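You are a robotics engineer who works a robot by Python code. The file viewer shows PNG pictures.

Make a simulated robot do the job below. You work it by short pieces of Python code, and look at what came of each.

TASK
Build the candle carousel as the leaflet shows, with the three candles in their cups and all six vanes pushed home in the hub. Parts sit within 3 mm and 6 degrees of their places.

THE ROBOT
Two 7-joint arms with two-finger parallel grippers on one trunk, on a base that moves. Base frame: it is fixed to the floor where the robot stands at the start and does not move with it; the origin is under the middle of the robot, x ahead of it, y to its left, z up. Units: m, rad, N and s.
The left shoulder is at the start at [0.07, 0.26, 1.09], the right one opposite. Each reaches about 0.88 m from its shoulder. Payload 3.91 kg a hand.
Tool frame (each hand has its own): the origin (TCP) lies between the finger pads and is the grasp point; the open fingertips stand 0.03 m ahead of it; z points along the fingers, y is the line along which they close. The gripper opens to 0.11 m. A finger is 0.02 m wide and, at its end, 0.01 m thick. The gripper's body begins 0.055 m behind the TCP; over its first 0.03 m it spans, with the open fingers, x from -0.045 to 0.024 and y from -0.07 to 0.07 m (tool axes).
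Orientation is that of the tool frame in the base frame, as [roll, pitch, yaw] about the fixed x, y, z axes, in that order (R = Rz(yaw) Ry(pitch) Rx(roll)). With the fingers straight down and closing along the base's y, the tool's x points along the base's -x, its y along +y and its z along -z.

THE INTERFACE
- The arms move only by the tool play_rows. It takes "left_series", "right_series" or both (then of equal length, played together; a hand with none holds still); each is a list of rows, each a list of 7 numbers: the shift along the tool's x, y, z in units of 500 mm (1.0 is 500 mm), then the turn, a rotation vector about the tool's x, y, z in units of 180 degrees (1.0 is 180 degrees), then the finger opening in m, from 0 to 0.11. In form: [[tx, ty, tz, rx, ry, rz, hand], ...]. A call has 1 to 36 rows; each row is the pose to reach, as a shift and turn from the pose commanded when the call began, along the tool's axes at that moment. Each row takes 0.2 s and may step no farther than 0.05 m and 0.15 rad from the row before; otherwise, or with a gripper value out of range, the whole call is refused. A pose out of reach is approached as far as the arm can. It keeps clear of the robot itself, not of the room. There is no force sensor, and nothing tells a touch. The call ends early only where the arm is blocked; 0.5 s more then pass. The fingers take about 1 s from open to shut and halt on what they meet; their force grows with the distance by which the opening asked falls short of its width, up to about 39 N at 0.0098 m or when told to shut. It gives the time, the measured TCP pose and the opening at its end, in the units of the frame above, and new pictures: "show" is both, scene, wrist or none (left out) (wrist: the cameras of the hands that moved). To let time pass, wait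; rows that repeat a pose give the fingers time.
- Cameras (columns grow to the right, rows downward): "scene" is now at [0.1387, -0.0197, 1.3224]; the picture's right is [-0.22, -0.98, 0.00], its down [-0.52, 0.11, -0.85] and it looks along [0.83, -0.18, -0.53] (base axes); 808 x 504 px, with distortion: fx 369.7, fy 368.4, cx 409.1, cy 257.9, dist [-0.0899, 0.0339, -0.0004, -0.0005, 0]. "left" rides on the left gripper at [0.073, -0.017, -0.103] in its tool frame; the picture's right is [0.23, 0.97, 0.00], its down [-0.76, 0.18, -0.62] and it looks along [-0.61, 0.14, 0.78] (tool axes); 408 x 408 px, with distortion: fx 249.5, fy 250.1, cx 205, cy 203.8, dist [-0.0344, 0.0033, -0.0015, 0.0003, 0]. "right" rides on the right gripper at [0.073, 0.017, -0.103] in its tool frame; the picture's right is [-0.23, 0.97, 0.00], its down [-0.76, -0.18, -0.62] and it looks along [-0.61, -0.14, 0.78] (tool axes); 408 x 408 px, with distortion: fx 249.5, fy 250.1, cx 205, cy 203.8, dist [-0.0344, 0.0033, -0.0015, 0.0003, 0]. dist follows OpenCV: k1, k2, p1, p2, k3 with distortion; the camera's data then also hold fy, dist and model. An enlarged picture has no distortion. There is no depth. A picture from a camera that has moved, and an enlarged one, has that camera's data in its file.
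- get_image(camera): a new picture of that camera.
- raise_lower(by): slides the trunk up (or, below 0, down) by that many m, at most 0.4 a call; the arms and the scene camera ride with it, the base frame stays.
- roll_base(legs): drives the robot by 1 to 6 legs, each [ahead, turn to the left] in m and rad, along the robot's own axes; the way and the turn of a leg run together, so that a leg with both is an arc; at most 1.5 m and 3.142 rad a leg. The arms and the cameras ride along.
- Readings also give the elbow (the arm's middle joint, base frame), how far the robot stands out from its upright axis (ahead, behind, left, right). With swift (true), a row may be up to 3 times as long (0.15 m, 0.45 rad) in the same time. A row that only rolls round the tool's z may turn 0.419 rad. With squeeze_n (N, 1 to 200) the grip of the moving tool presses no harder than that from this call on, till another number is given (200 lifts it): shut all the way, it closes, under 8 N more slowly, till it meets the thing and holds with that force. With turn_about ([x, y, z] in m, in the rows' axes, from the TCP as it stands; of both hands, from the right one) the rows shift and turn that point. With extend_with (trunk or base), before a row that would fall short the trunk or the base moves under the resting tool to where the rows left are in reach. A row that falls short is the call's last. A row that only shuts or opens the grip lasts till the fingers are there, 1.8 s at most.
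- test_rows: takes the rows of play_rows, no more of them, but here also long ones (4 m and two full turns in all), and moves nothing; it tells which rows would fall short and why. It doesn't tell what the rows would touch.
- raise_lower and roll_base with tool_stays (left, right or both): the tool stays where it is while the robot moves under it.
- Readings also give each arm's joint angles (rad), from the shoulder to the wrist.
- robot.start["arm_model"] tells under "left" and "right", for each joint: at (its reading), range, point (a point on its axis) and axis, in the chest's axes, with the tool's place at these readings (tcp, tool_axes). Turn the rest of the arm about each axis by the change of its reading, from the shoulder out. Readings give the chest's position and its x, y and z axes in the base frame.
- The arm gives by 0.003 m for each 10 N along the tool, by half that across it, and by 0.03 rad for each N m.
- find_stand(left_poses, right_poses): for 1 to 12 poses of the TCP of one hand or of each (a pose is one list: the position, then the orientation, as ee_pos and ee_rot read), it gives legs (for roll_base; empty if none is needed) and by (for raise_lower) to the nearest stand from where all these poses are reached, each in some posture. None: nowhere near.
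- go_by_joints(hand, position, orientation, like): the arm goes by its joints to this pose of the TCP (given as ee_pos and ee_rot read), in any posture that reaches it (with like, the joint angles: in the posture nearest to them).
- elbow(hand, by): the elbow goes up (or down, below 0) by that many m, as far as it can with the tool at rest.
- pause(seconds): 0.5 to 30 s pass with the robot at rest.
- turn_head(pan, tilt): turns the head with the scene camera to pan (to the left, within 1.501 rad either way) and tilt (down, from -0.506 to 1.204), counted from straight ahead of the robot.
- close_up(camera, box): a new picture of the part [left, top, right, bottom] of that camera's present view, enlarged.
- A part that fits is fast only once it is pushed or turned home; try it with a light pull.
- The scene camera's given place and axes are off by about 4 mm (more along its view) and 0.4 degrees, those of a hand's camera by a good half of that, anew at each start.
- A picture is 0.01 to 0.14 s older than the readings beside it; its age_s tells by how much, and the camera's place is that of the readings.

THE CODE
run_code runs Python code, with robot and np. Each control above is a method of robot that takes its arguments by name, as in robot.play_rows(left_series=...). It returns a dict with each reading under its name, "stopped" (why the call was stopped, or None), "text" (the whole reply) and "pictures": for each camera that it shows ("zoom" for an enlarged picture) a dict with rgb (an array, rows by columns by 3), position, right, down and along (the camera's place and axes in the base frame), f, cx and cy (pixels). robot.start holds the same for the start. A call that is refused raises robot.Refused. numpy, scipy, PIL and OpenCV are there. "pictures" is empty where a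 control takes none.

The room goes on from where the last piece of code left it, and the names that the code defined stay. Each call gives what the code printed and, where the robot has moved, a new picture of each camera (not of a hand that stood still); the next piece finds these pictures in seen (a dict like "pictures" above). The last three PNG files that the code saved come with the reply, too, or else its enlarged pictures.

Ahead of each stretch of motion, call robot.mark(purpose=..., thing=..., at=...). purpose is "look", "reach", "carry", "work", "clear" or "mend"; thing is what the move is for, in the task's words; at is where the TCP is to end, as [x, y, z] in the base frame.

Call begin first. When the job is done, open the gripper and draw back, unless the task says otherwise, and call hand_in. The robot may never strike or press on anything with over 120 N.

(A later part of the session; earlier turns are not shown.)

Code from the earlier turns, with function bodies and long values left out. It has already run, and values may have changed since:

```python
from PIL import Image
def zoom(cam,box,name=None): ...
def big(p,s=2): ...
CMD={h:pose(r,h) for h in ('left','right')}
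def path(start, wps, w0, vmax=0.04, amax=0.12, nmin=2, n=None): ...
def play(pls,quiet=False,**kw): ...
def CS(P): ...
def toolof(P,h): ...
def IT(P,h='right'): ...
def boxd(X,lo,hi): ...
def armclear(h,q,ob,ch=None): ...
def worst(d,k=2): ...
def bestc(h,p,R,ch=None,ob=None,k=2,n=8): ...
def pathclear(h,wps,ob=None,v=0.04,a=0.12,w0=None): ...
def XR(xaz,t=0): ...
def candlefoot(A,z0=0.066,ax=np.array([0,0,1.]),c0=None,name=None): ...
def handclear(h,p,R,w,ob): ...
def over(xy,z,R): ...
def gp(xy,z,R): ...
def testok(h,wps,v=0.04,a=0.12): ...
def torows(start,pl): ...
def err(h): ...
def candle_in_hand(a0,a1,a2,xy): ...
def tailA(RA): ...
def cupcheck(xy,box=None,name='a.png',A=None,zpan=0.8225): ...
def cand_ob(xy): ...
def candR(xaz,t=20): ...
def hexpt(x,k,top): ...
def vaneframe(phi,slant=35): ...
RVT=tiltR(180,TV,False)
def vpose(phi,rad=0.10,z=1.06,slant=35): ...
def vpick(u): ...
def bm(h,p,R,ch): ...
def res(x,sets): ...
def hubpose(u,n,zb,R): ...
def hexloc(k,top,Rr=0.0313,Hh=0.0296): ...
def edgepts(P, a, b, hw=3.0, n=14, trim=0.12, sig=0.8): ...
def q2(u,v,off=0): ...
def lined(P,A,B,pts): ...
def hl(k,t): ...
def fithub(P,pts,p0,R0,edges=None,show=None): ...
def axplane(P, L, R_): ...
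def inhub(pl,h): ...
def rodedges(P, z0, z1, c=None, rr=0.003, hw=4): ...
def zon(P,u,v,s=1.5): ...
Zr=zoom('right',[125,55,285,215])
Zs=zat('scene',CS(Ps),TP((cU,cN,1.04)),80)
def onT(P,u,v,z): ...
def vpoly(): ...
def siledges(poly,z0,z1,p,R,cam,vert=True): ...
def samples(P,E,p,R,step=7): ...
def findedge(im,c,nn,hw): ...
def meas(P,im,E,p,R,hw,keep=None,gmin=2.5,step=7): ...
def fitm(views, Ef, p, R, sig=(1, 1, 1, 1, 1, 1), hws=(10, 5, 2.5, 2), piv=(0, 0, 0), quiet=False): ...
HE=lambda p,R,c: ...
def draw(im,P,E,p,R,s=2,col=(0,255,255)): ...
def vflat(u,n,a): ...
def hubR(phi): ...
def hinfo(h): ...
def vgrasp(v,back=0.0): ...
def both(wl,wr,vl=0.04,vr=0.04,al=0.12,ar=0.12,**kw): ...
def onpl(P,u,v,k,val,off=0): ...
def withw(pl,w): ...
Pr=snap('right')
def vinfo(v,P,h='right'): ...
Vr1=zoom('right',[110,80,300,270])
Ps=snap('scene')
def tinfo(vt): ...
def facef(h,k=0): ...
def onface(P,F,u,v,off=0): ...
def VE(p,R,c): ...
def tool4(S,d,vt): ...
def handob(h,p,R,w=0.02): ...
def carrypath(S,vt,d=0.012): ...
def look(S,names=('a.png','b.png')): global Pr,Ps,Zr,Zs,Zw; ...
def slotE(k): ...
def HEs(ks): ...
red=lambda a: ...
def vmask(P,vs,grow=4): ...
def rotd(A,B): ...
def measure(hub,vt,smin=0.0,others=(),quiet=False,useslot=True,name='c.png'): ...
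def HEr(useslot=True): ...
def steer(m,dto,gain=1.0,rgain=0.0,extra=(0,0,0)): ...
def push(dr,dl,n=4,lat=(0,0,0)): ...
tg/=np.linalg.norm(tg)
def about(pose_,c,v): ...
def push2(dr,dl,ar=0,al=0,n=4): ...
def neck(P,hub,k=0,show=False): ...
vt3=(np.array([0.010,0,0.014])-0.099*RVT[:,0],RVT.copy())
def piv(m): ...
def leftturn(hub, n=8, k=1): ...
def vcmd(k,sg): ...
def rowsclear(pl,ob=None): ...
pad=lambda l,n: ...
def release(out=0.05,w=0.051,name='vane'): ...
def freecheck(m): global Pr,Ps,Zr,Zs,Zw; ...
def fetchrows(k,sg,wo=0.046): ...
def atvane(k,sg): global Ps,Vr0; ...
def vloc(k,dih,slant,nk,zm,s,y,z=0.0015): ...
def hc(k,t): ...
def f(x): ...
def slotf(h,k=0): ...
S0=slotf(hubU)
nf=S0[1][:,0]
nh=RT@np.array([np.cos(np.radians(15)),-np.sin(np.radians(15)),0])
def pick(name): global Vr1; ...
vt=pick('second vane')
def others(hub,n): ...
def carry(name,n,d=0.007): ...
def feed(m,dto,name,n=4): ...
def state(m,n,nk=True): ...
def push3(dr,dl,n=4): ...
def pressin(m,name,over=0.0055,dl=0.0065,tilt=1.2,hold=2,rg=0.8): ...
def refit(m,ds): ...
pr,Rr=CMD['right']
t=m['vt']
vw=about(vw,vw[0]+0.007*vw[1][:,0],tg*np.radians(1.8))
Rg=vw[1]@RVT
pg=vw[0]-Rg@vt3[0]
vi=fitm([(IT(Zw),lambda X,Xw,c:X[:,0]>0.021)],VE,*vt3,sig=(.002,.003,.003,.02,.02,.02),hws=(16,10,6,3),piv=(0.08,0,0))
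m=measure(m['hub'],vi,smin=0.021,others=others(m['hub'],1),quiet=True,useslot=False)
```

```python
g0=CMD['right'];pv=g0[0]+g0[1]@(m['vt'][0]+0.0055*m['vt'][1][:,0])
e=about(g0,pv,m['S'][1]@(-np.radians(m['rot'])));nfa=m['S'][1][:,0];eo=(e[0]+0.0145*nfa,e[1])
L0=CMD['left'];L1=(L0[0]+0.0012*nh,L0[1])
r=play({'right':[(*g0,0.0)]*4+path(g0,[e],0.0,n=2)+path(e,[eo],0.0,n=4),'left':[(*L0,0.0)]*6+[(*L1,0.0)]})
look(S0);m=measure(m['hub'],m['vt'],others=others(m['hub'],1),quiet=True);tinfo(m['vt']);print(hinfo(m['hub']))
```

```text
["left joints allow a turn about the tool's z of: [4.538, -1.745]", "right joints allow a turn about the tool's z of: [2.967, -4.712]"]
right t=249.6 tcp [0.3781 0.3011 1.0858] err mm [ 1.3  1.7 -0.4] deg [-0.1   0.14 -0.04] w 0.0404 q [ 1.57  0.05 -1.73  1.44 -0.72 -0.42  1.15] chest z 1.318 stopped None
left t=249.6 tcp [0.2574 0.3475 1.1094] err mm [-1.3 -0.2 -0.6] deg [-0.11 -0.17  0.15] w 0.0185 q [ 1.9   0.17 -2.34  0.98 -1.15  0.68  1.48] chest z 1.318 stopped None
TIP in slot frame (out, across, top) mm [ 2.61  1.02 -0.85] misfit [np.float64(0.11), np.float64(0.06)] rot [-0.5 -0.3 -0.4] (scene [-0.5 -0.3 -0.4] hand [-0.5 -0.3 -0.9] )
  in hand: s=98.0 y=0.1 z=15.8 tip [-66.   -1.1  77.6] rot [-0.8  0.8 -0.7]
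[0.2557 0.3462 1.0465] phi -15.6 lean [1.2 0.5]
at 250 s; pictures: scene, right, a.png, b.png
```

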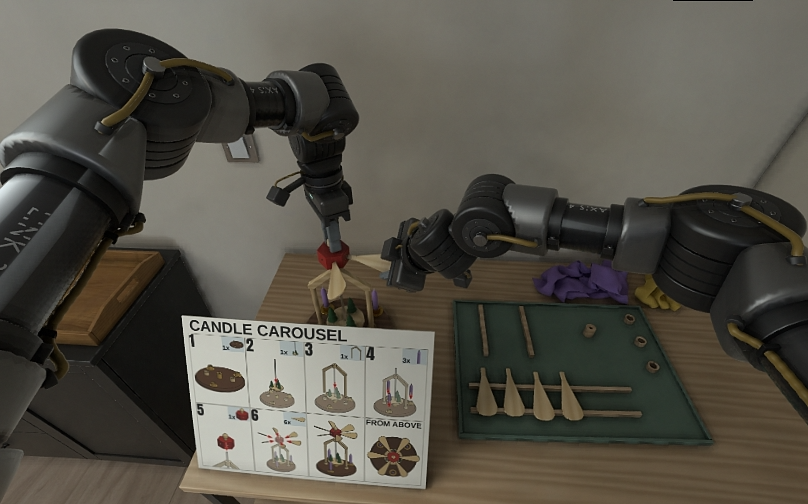

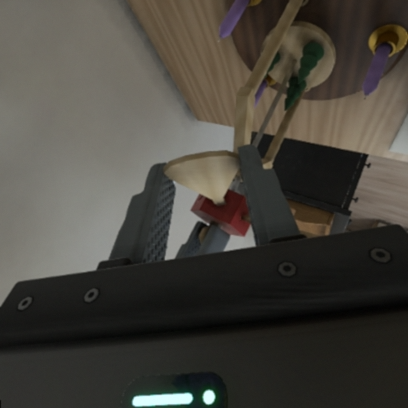

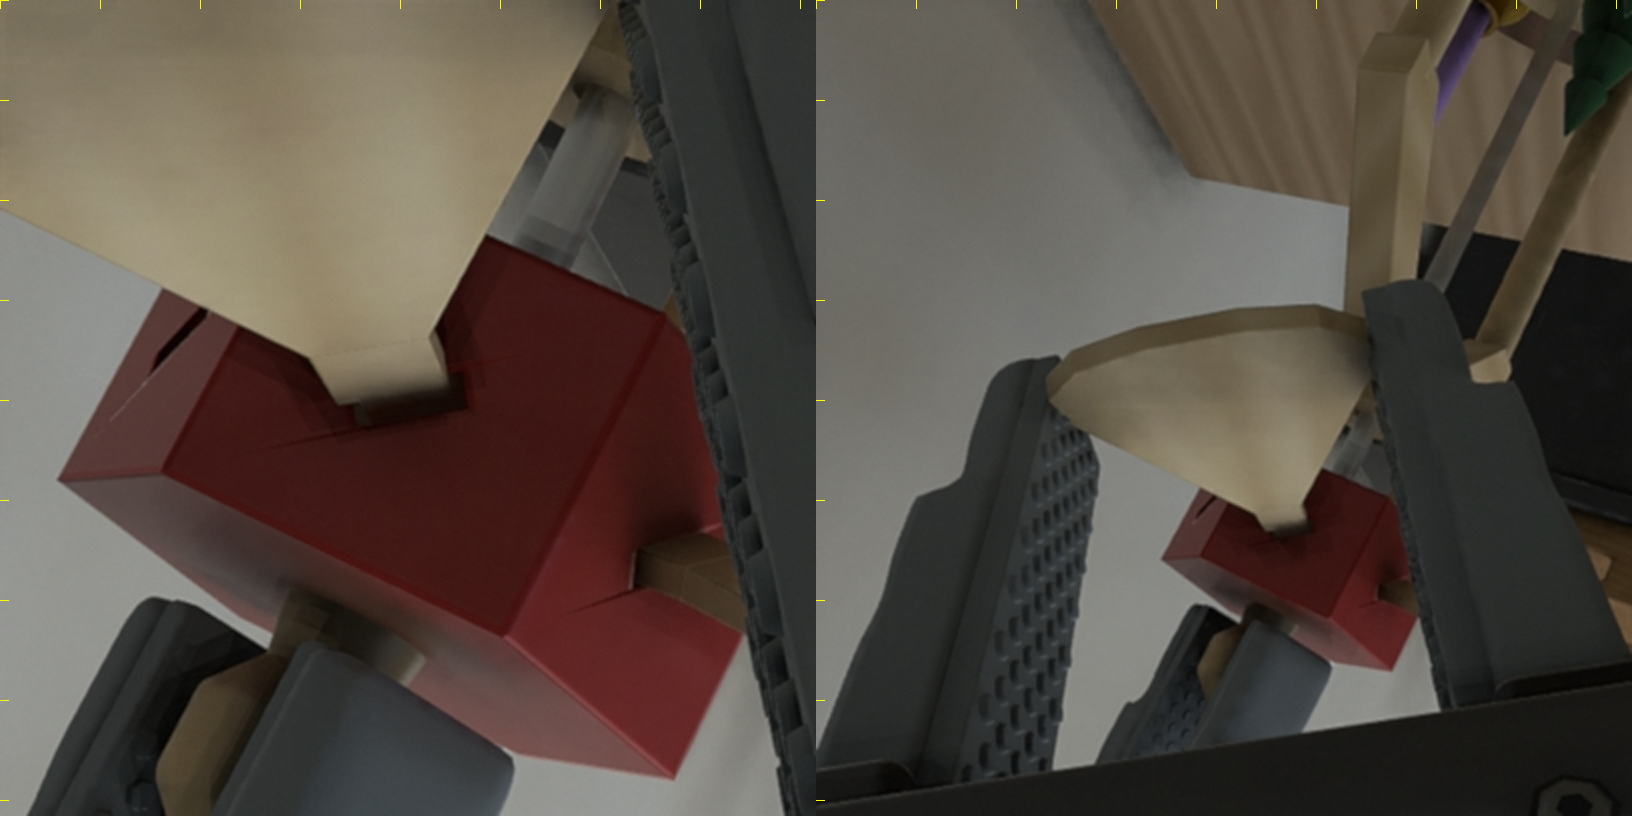

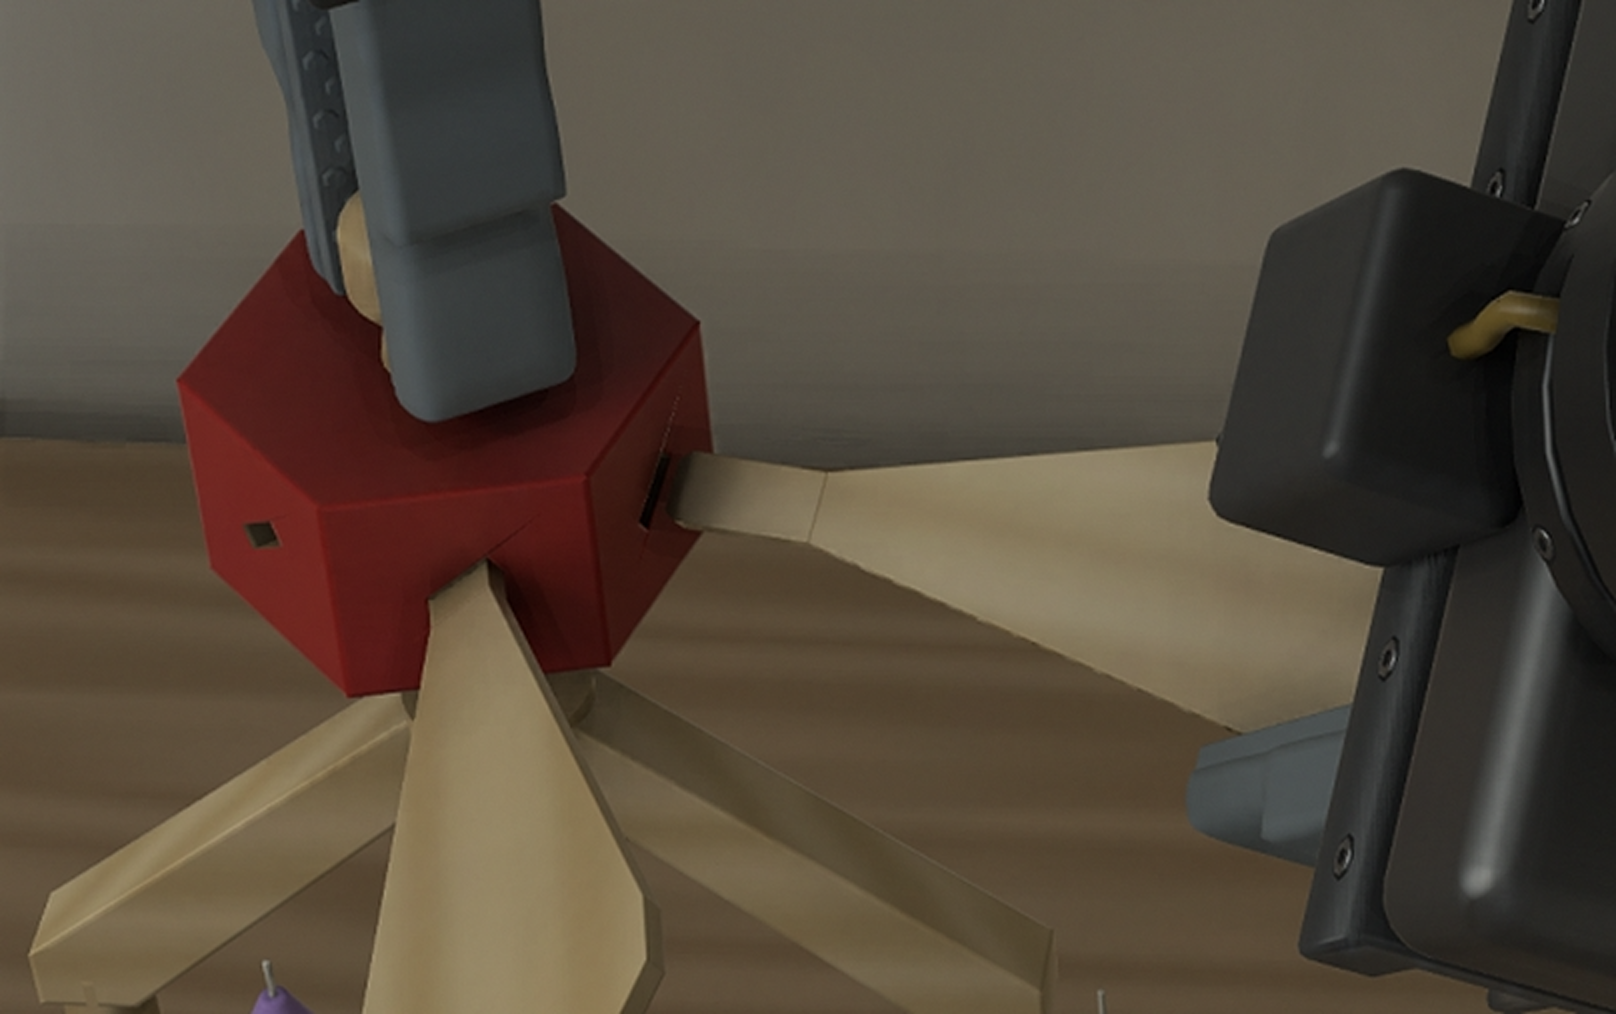

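```python
e1=steer(m,0.0015,0.75,0.7);e2=steer(m,-0.006,0.75,0.7)
r=play({'right':[(*e1,0.0)]+path(e1,[e2],0.0,n=3)})
m=state(m,1)
if m['neck']<0.0165:
    e2=(CMD['right'][0]-(m['neck']-0.005)*nfa,CMD['right'][1])
    e3=about(e2,S0[0]-0.027*nh,tg*np.radians(1.5));e3=(e3[0]-0.0085*nfa,e3[1]);L0=CMD['left'];L1=(L0[0]+0.0095*nh,L0[1])
    a=path(CMD['right'],[e2],0.0,n=3);b=path(e2,[e3],0.0,n=4)
    r=play({'right':a+b+[b[-1]]*2,'left':[(*L0,0.0)]*len(a)+path(L0,[L1],0.0,n=4)})
    m=state(m,1)
```

```text
["right joints allow a turn about the tool's z of: [2.967, -4.712]"]
right t=250.8 tcp [0.3679 0.3015 1.0857] err mm [-0.6  0.3  0.3] deg [ 0.08  0.16 -0.03] w 0.0404 q [ 1.56  0.03 -1.73  1.41 -0.71 -0.42  1.14] chest z 1.318 stopped None
TIP in slot frame (out, across, top) mm [-6.17  0.05  0.29] misfit [np.float64(0.15), np.float64(0.07)] rot [ 0.1  0.1 -0.2] (scene [-0.   0.1 -0.2] hand [ 0.1  0.1 -0.6] )
  in hand: s=98.0 y=0.1 z=15.8 tip [-66.   -1.   77.6] rot [-0.8  0.9 -0.7]
[0.2557 0.3462 1.0465] phi -15.6 lean [1.3 0.5]
  NECK: seam at 13.20 mm (contrast 0.096), red ends at 0.05 -> shows 13.15
["left joints allow a turn about the tool's z of: [4.712, -1.745]", "right joints allow a turn about the tool's z of: [3.142, -4.712]"]
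right t=252.7 tcp [0.3618 0.3049 1.0808] err mm [ 8.8 -0.6 -0.3] deg [-0.27 -0.88 -0.59] w 0.0404 q [ 1.55  0.01 -1.73  1.38 -0.7  -0.43  1.13] chest z 1.318 stopped None
left t=252.7 tcp [0.2605 0.3474 1.1092] err mm [-7.4  2.2 -0.8] deg [0.63 1.16 0.7 ] w 0.0185 q [ 1.9   0.16 -2.34  0.99 -1.16  0.65  1.5 ] chest z 1.318 stopped None
TIP in slot frame (out, across, top) mm [-14.36   0.14   0.44] misfit [np.float64(0.13), np.float64(0.07)] rot [-0.2 -0.   0.1] (scene [-0.2 -0.   0.1] hand [-0.2  0.  -0.3] )
  in hand: s=97.8 y=0.1 z=16.0 tip [-67.8  -1.   75.2] rot [-0.8  2.7 -0.6]
[0.2554 0.3468 1.0466] phi -15.5 lean [ 3.3 -0.2]
  NECK: seam at 4.90 mm (contrast 0.044), red ends at 0.15 -> shows 4.75
at 253 s; pictures: scene, right, a.png, b.png
```

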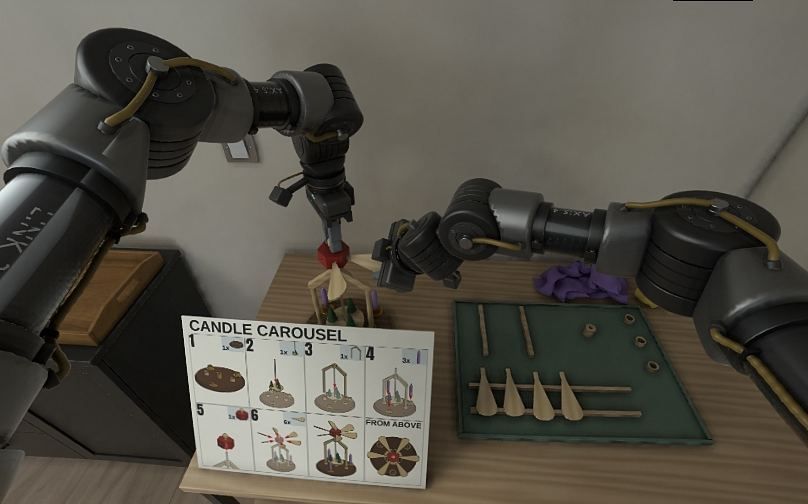

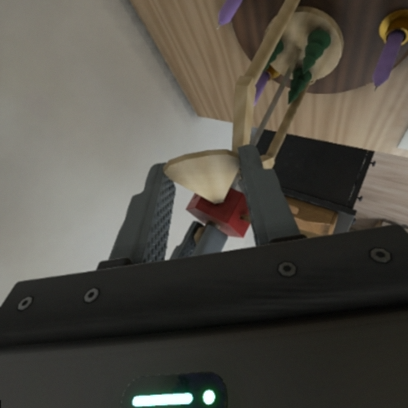

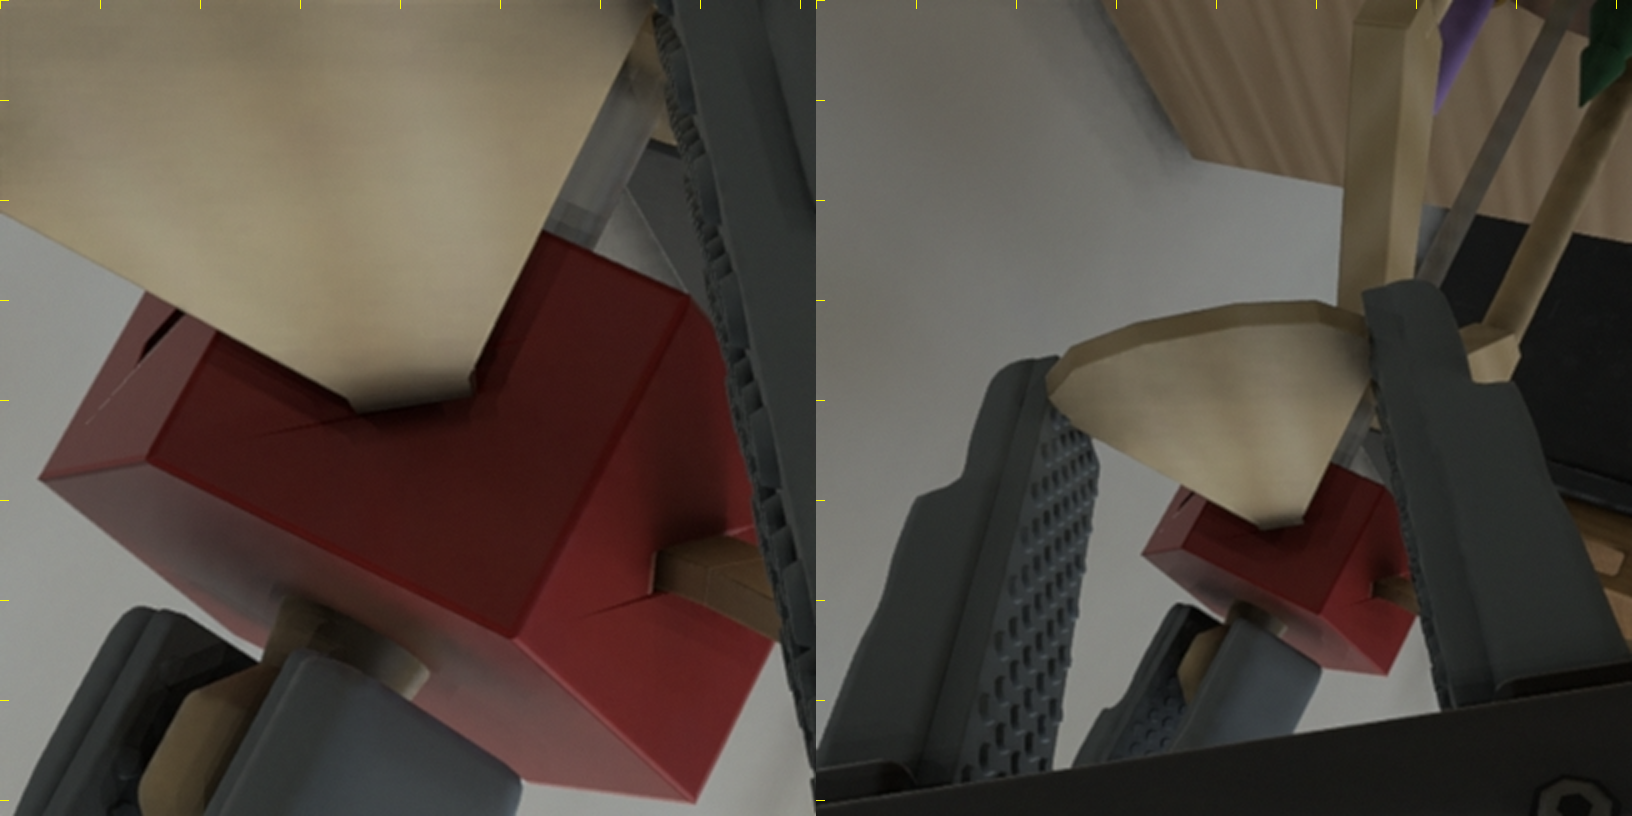

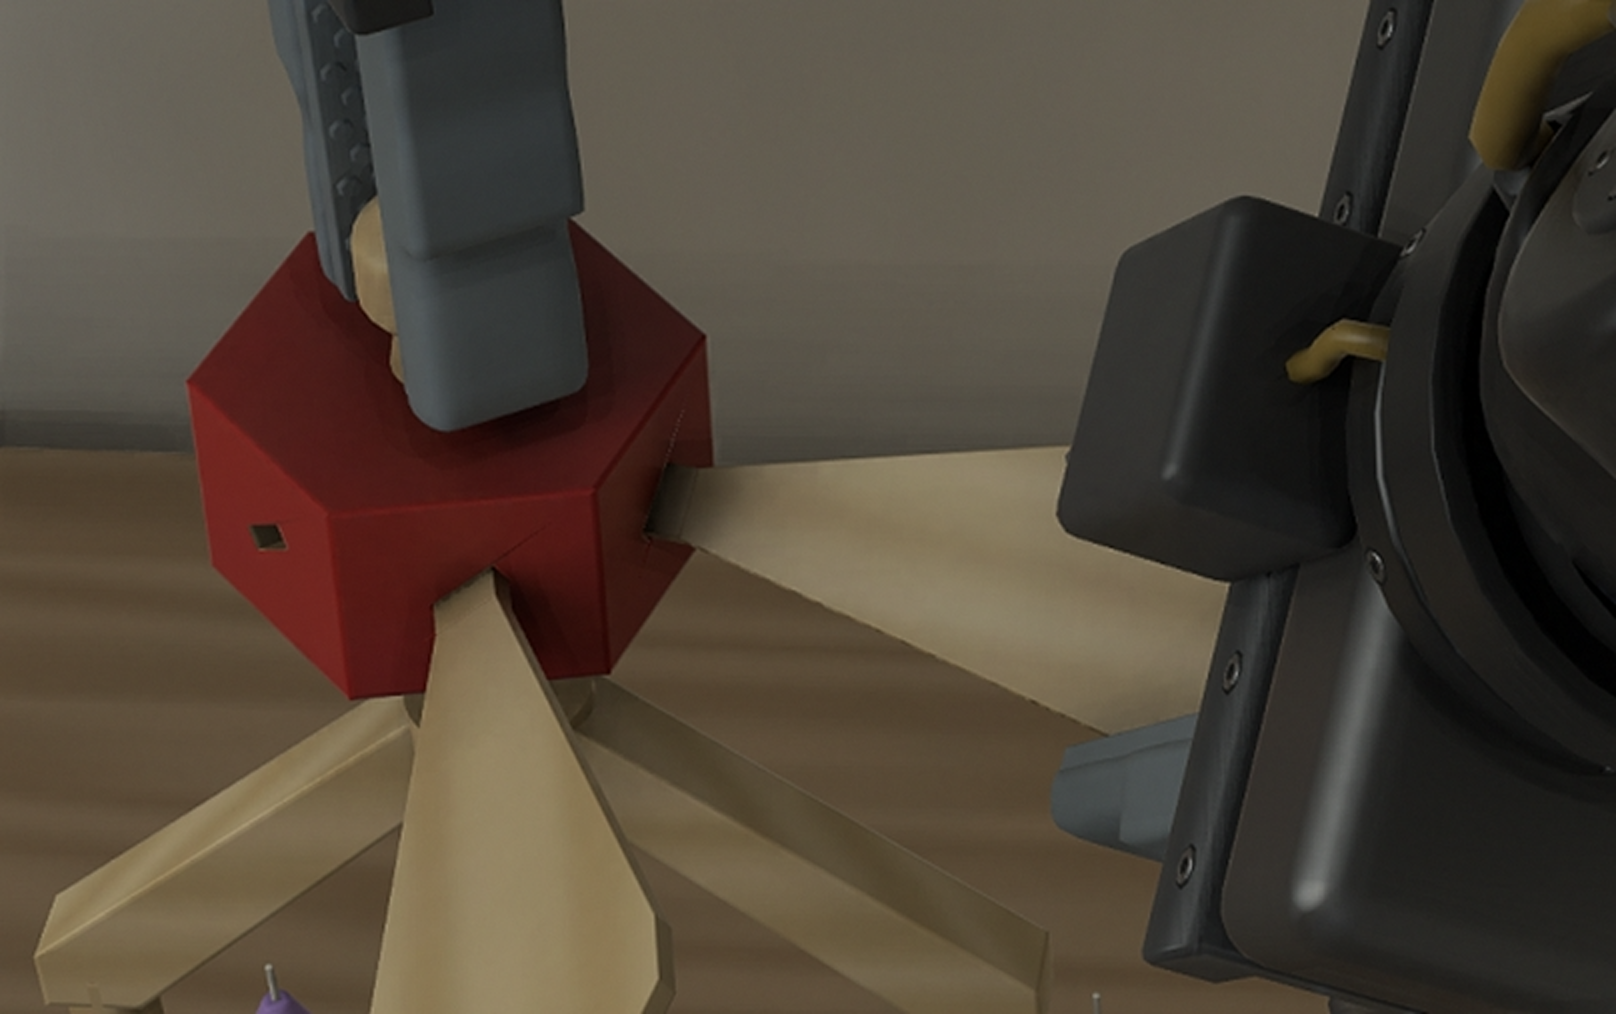

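```python
Lr=(L0[0]+0.0005*nh,L0[1]);er=(e2[0]-0.001*nfa,e2[1])
r=play({'right':path(CMD['right'],[er],0.0,n=3),'left':path(CMD['left'],[Lr],0.0,n=3)})
m=state(m,1)
r=release(name='second vane')
def freecheck(m,n):
    global Ps,Pr,Zr,Zs,Zw
    vw=m['vR'];look(S0);pt,Rt=toolof(Zr,'right');vw=about(vw,vw[0]+0.0075*vw[1][:,0],tg*np.radians(2));vi=(Rt.T@(vw[0]-pt),Rt.T@vw[1])
    vi=fitm([(IT(Zw),lambda X,Xw,c:X[:,0]>0.021)],VE,*vi,sig=(.002,.003,.003,.01,.02,.02),hws=(14,10,6,3),piv=(0.08,0,0),quiet=True)
    m2=measure(m['hub'],vi,smin=0.021,others=others(m['hub'],n),quiet=True,useslot=False,name='x3.png');print(hinfo(m2['hub']));m2['neck']=neck(CS(Zs),m2['hub']);return m2
m=freecheck(m,1)
```

```text
["left joints allow a turn about the tool's z of: [4.538, -1.745]", "right joints allow a turn about the tool's z of: [3.142, -4.712]"]
right t=253.6 tcp [0.3609 0.3041 1.082 ] err mm [ 1.2  0.4 -2.7] deg [-0.25 -0.41 -0.34] w 0.0404 q [ 1.56  0.   -1.72  1.38 -0.72 -0.42  1.14] chest z 1.318 stopped None
left t=253.6 tcp [0.2586 0.3469 1.1094] err mm [-0.5 -0.6 -0.6] deg [0.03 0.05 0.26] w 0.0185 q [ 1.9   0.17 -2.34  0.99 -1.16  0.67  1.48] chest z 1.318 stopped None
TIP in slot frame (out, across, top) mm [-14.21   0.06   0.53] misfit [np.float64(0.18), np.float64(0.09)] rot [-0.   0.4  0.2] (scene [-0.1  0.3  0.2] hand [-0.   0.4 -0. ] )
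  in hand: s=97.8 y=0.1 z=16.0 tip [-67.6  -1.   75.5] rot [-0.8  2.6 -0.6]
[0.2557 0.3457 1.0467] phi -15.9 lean [2.2 0.3]
  NECK: seam at 5.10 mm (contrast 0.052), red ends at 0.10 -> shows 5.00
["right joints allow a turn about the tool's z of: [2.967, -4.712]"]
TIP in slot frame (out, across, top) mm [-14.08   0.02   0.6 ] misfit [np.float64(0.13), np.float64(0.06)] rot [0.1 2.4 0.1] (scene [0.  2.4 0.1] hand [0.1 2.4 0. ] )
[0.2571 0.3454 1.0466] phi -16.0 lean [1.9 0.4]
  NECK: seam at 5.40 mm (contrast 0.058), red ends at 0.10 -> shows 5.30
at 256 s; pictures: scene, right, a.png, b.png
```

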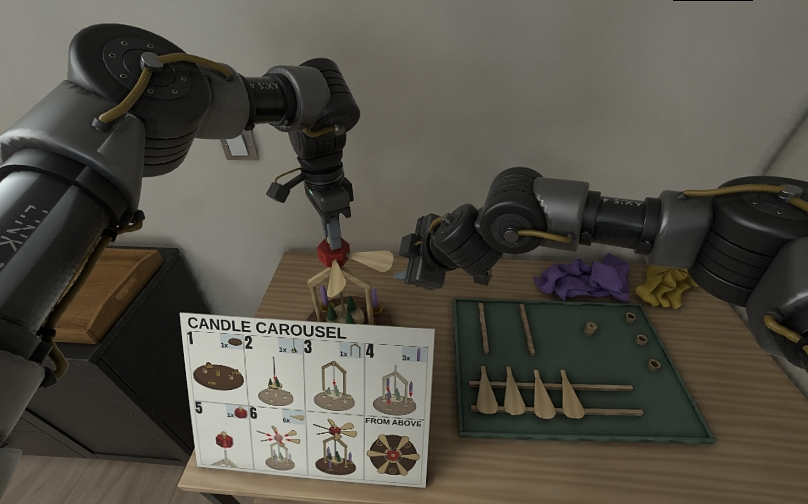

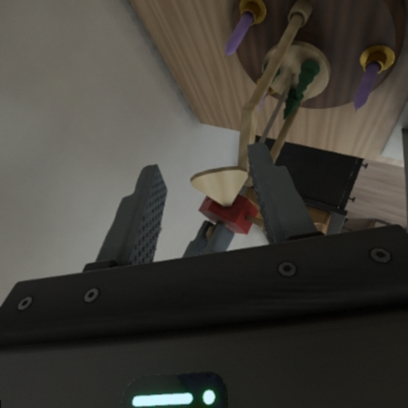

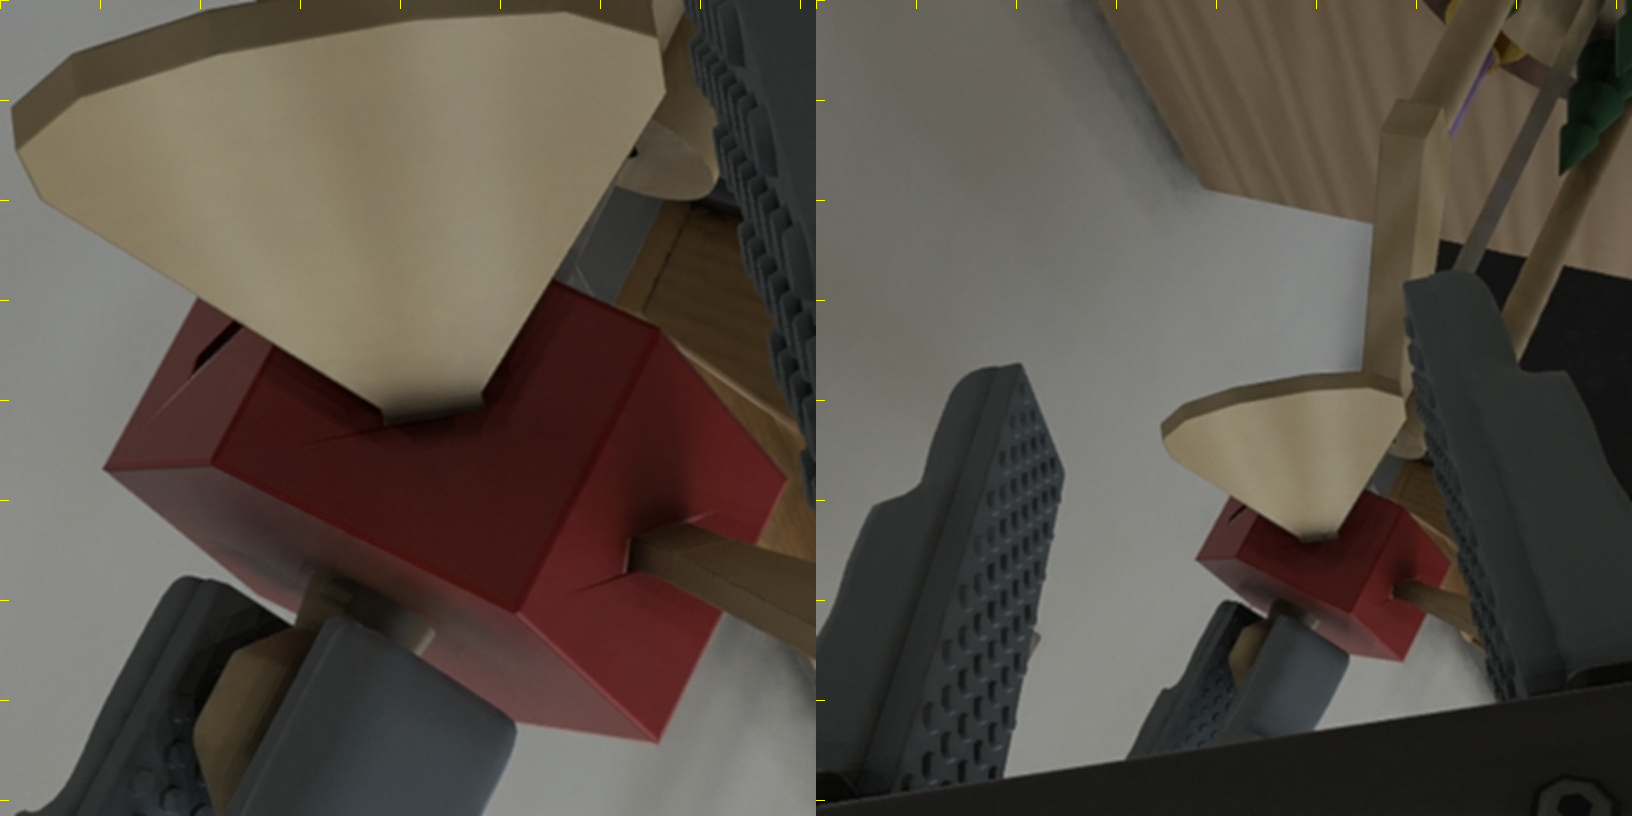

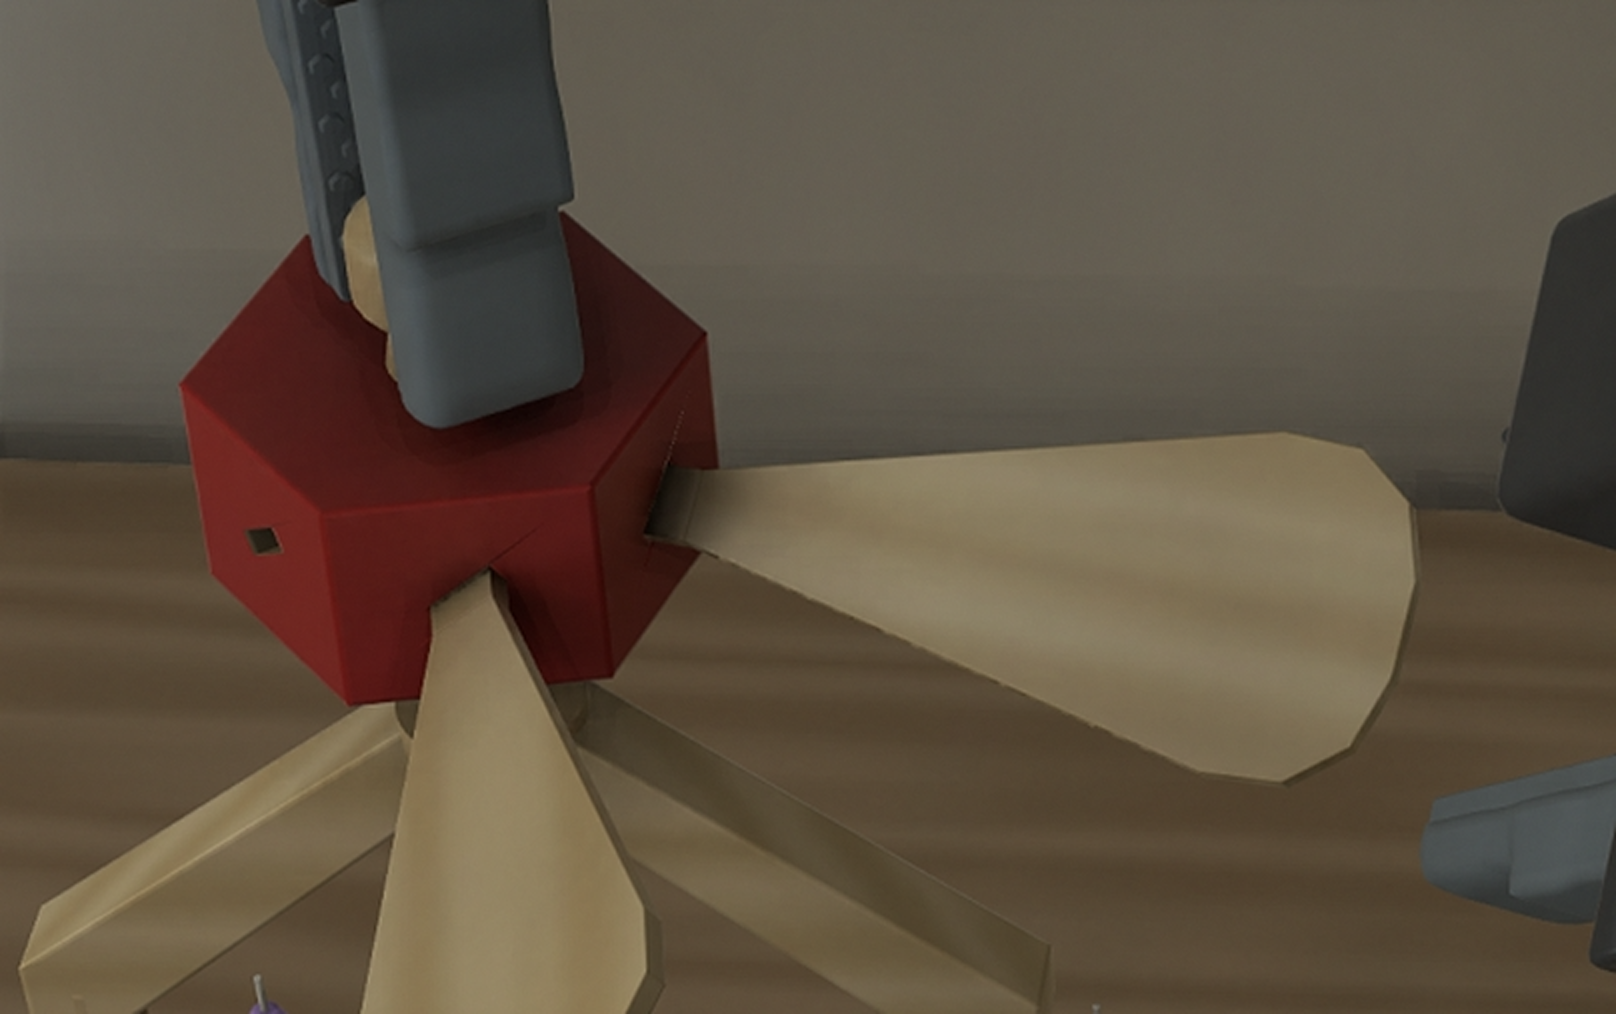

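```python
def nextvane(k,sg,name,m):
    rr,g=fetchrows(k,sg);ll=[(*CMD['left'],0.0)]*2+leftturn(m['hub'],n=11);rowsclear(rr)
    n_=max(len(rr),len(ll));t=robot.test_rows(right_series=torows(CMD['right'],pad(rr,n_)),left_series=torows(CMD['left'],pad(ll,n_)))['text'];print(t[:200]);assert t.startswith('every')
    robot.mark(purpose='reach',thing=name+' (left hand turns the hub)',at=list(map(float,g[0])))
    play({'right':rr,'left':ll});return atvane(k,sg)
v,hub=nextvane(3,0.082,'third vane',m)
```

```text
clear: [('leaflet/body', 45, 0), ('arch/fing', 127, 0), ('spindle/fing', 147, 0)] of 19
every row is in reach
["left joints allow a turn about the tool's z of: [3.491, -2.793]", "right joints allow a turn about the tool's z of: [3.142, -5.236]"]
right t=259.7 tcp [0.7453 0.1612 0.8431] err mm [2.4 1.3 0.7] deg [-0.06  0.03  0.2 ] w 0.0456 q [ 1.03  0.82 -1.82  1.82 -0.22 -0.89  1.84] chest z 1.3103 stopped None
left t=259.7 tcp [0.2572 0.3465 1.1106] err mm [-0.4 -1.3  0.6] deg [0.14 0.26 0.26] w 0.0185 q [ 1.91  0.17 -2.33  0.97 -1.18  0.68  0.43] chest z 1.3103 stopped None
  fit n=62 inl=59 mad=0.12 moved [-0.2 -1.9 -1.6] [-0.   0.3 -0.5]
  in hand: s=80.9 y=1.9 z=16.5 tip [-52.3   1.2  68.2] rot [-0.   0.3 -0.5]
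  fit n=66 inl=66 mad=0.05 moved [ 0.8 -0.  -0.7] [ 0.  -0.5  0. ]
[0.2556 0.348  1.046 ] phi -15.0 lean [ 0.4 -0.7]
at 260 s; pictures: scene, right, left
```

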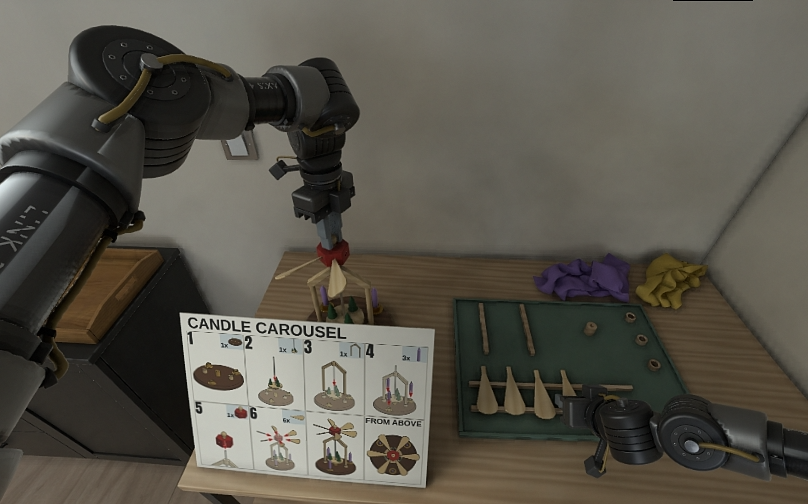

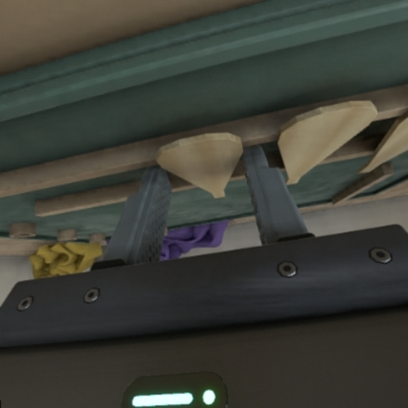

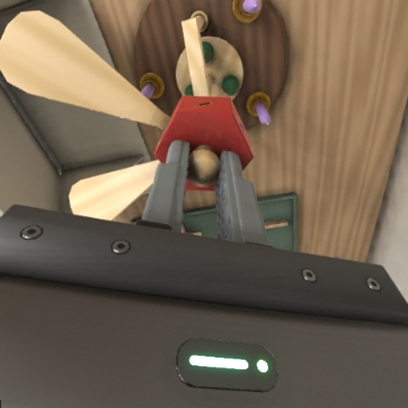

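```python
def pick(name,v):
    global Vr1
    p,R=CMD['right'];xa=v[1][:,0];y=(v[0]+0.082*xa)[1];first=[]
    if abs(y)>0.0009: p=p+R[:,1]*y
    robot.mark(purpose='carry',thing=name,at=list(map(float,tool4(S0,-0.015,vt)[0])))
    r=play({'right':[(p,R,0.0)]*4+path((p,R),[(p+np.array([0,0,0.04]),R,0.0)],0.0,0.014)})
    Vr1=zoom('right',[110,80,300,270]);Vi=IT(Vr1)
    t=fitm([(Vi,None)],VE,v[0]-np.array([0,y,0]),v[1],sig=(.004,.004,.004,.03,.03,.03),hws=(10,6,3,2),piv=(0.08,0,0));tinfo(t)
    Image.fromarray(draw(big(Vr1,2).copy(),Vi,VE(*t,Vi['position']),*t)).save('a.png');return t
vt=pick('third vane',v)
```

```text
["right joints allow a turn about the tool's z of: [2.967, -5.411]"]
right t=261.8 tcp [0.7429 0.1615 0.8808] err mm [ 1.9  1.6 -1.6] deg [-0.07 -0.03  0.16] w 0.0362 q [ 1.09  0.84 -1.76  1.92 -0.4  -0.92  1.96] chest z 1.3106 stopped None
  fit n=61 inl=55 mad=0.16 moved [-0.2 -0.2  0.1] [0.2 0.1 0.6]
  in hand: s=81.2 y=0.1 z=16.4 tip [-52.6   0.2  68.2] rot [0.2 0.4 0.1]
at 262 s; pictures: scene, right, a.png
```

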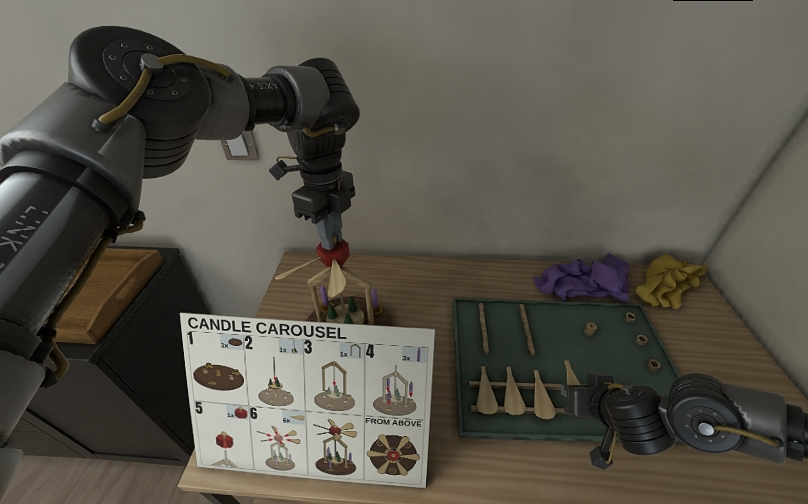

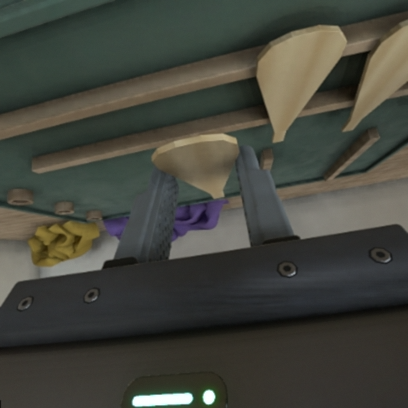

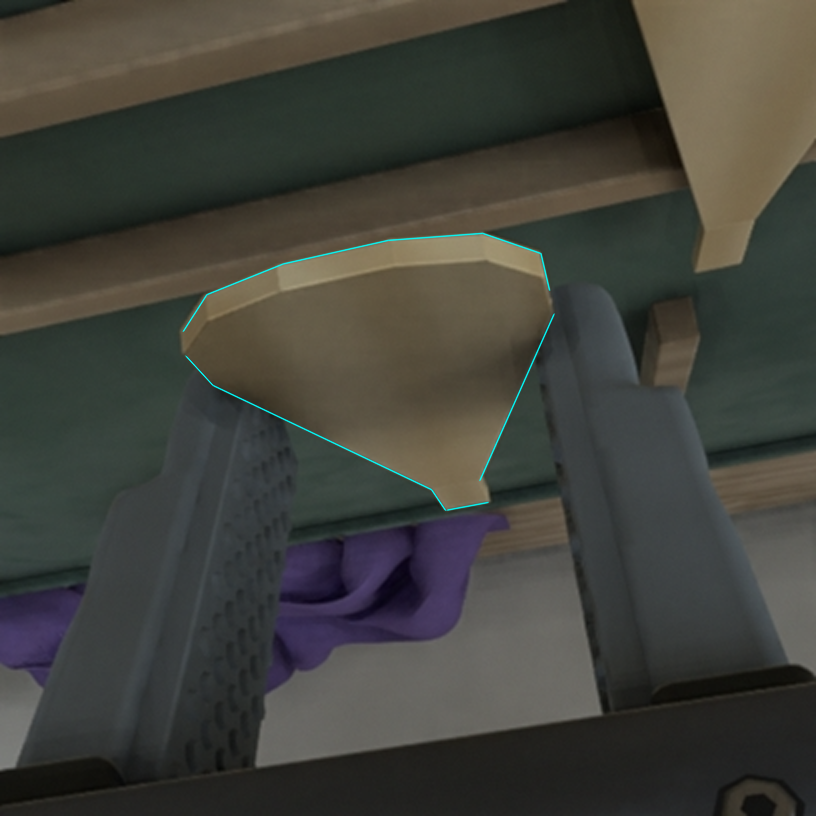

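```python
m=carry('third vane',2)
```

```text
["right joints allow a turn about the tool's z of: [2.967, -4.712]"]
right t=265.5 tcp [0.3658 0.3032 1.0853] err mm [ 0.8 -0.9 -2.8] deg [ 0.06  0.12 -0.26] w 0.0362 q [ 1.6   0.02 -1.74  1.4  -0.73 -0.39  1.17] chest z 1.3107 stopped None
TIP in slot frame (out, across, top) mm [ 7.62 -2.27  0.79] misfit [np.float64(0.02), np.float64(0.01)] rot [-0.5 -0.5  0.7] (scene [-0.7 -0.6  0.7] hand [-0.5 -0.5  0.2] )
  in hand: s=81.0 y=0.1 z=16.4 tip [-52.5   0.4  67.9] rot [0.1 0.5 0.2]
[0.2558 0.3475 1.0465] phi -14.9 lean [ 0.4 -0.6]
at 266 s; pictures: scene, right, a.png, b.png
```

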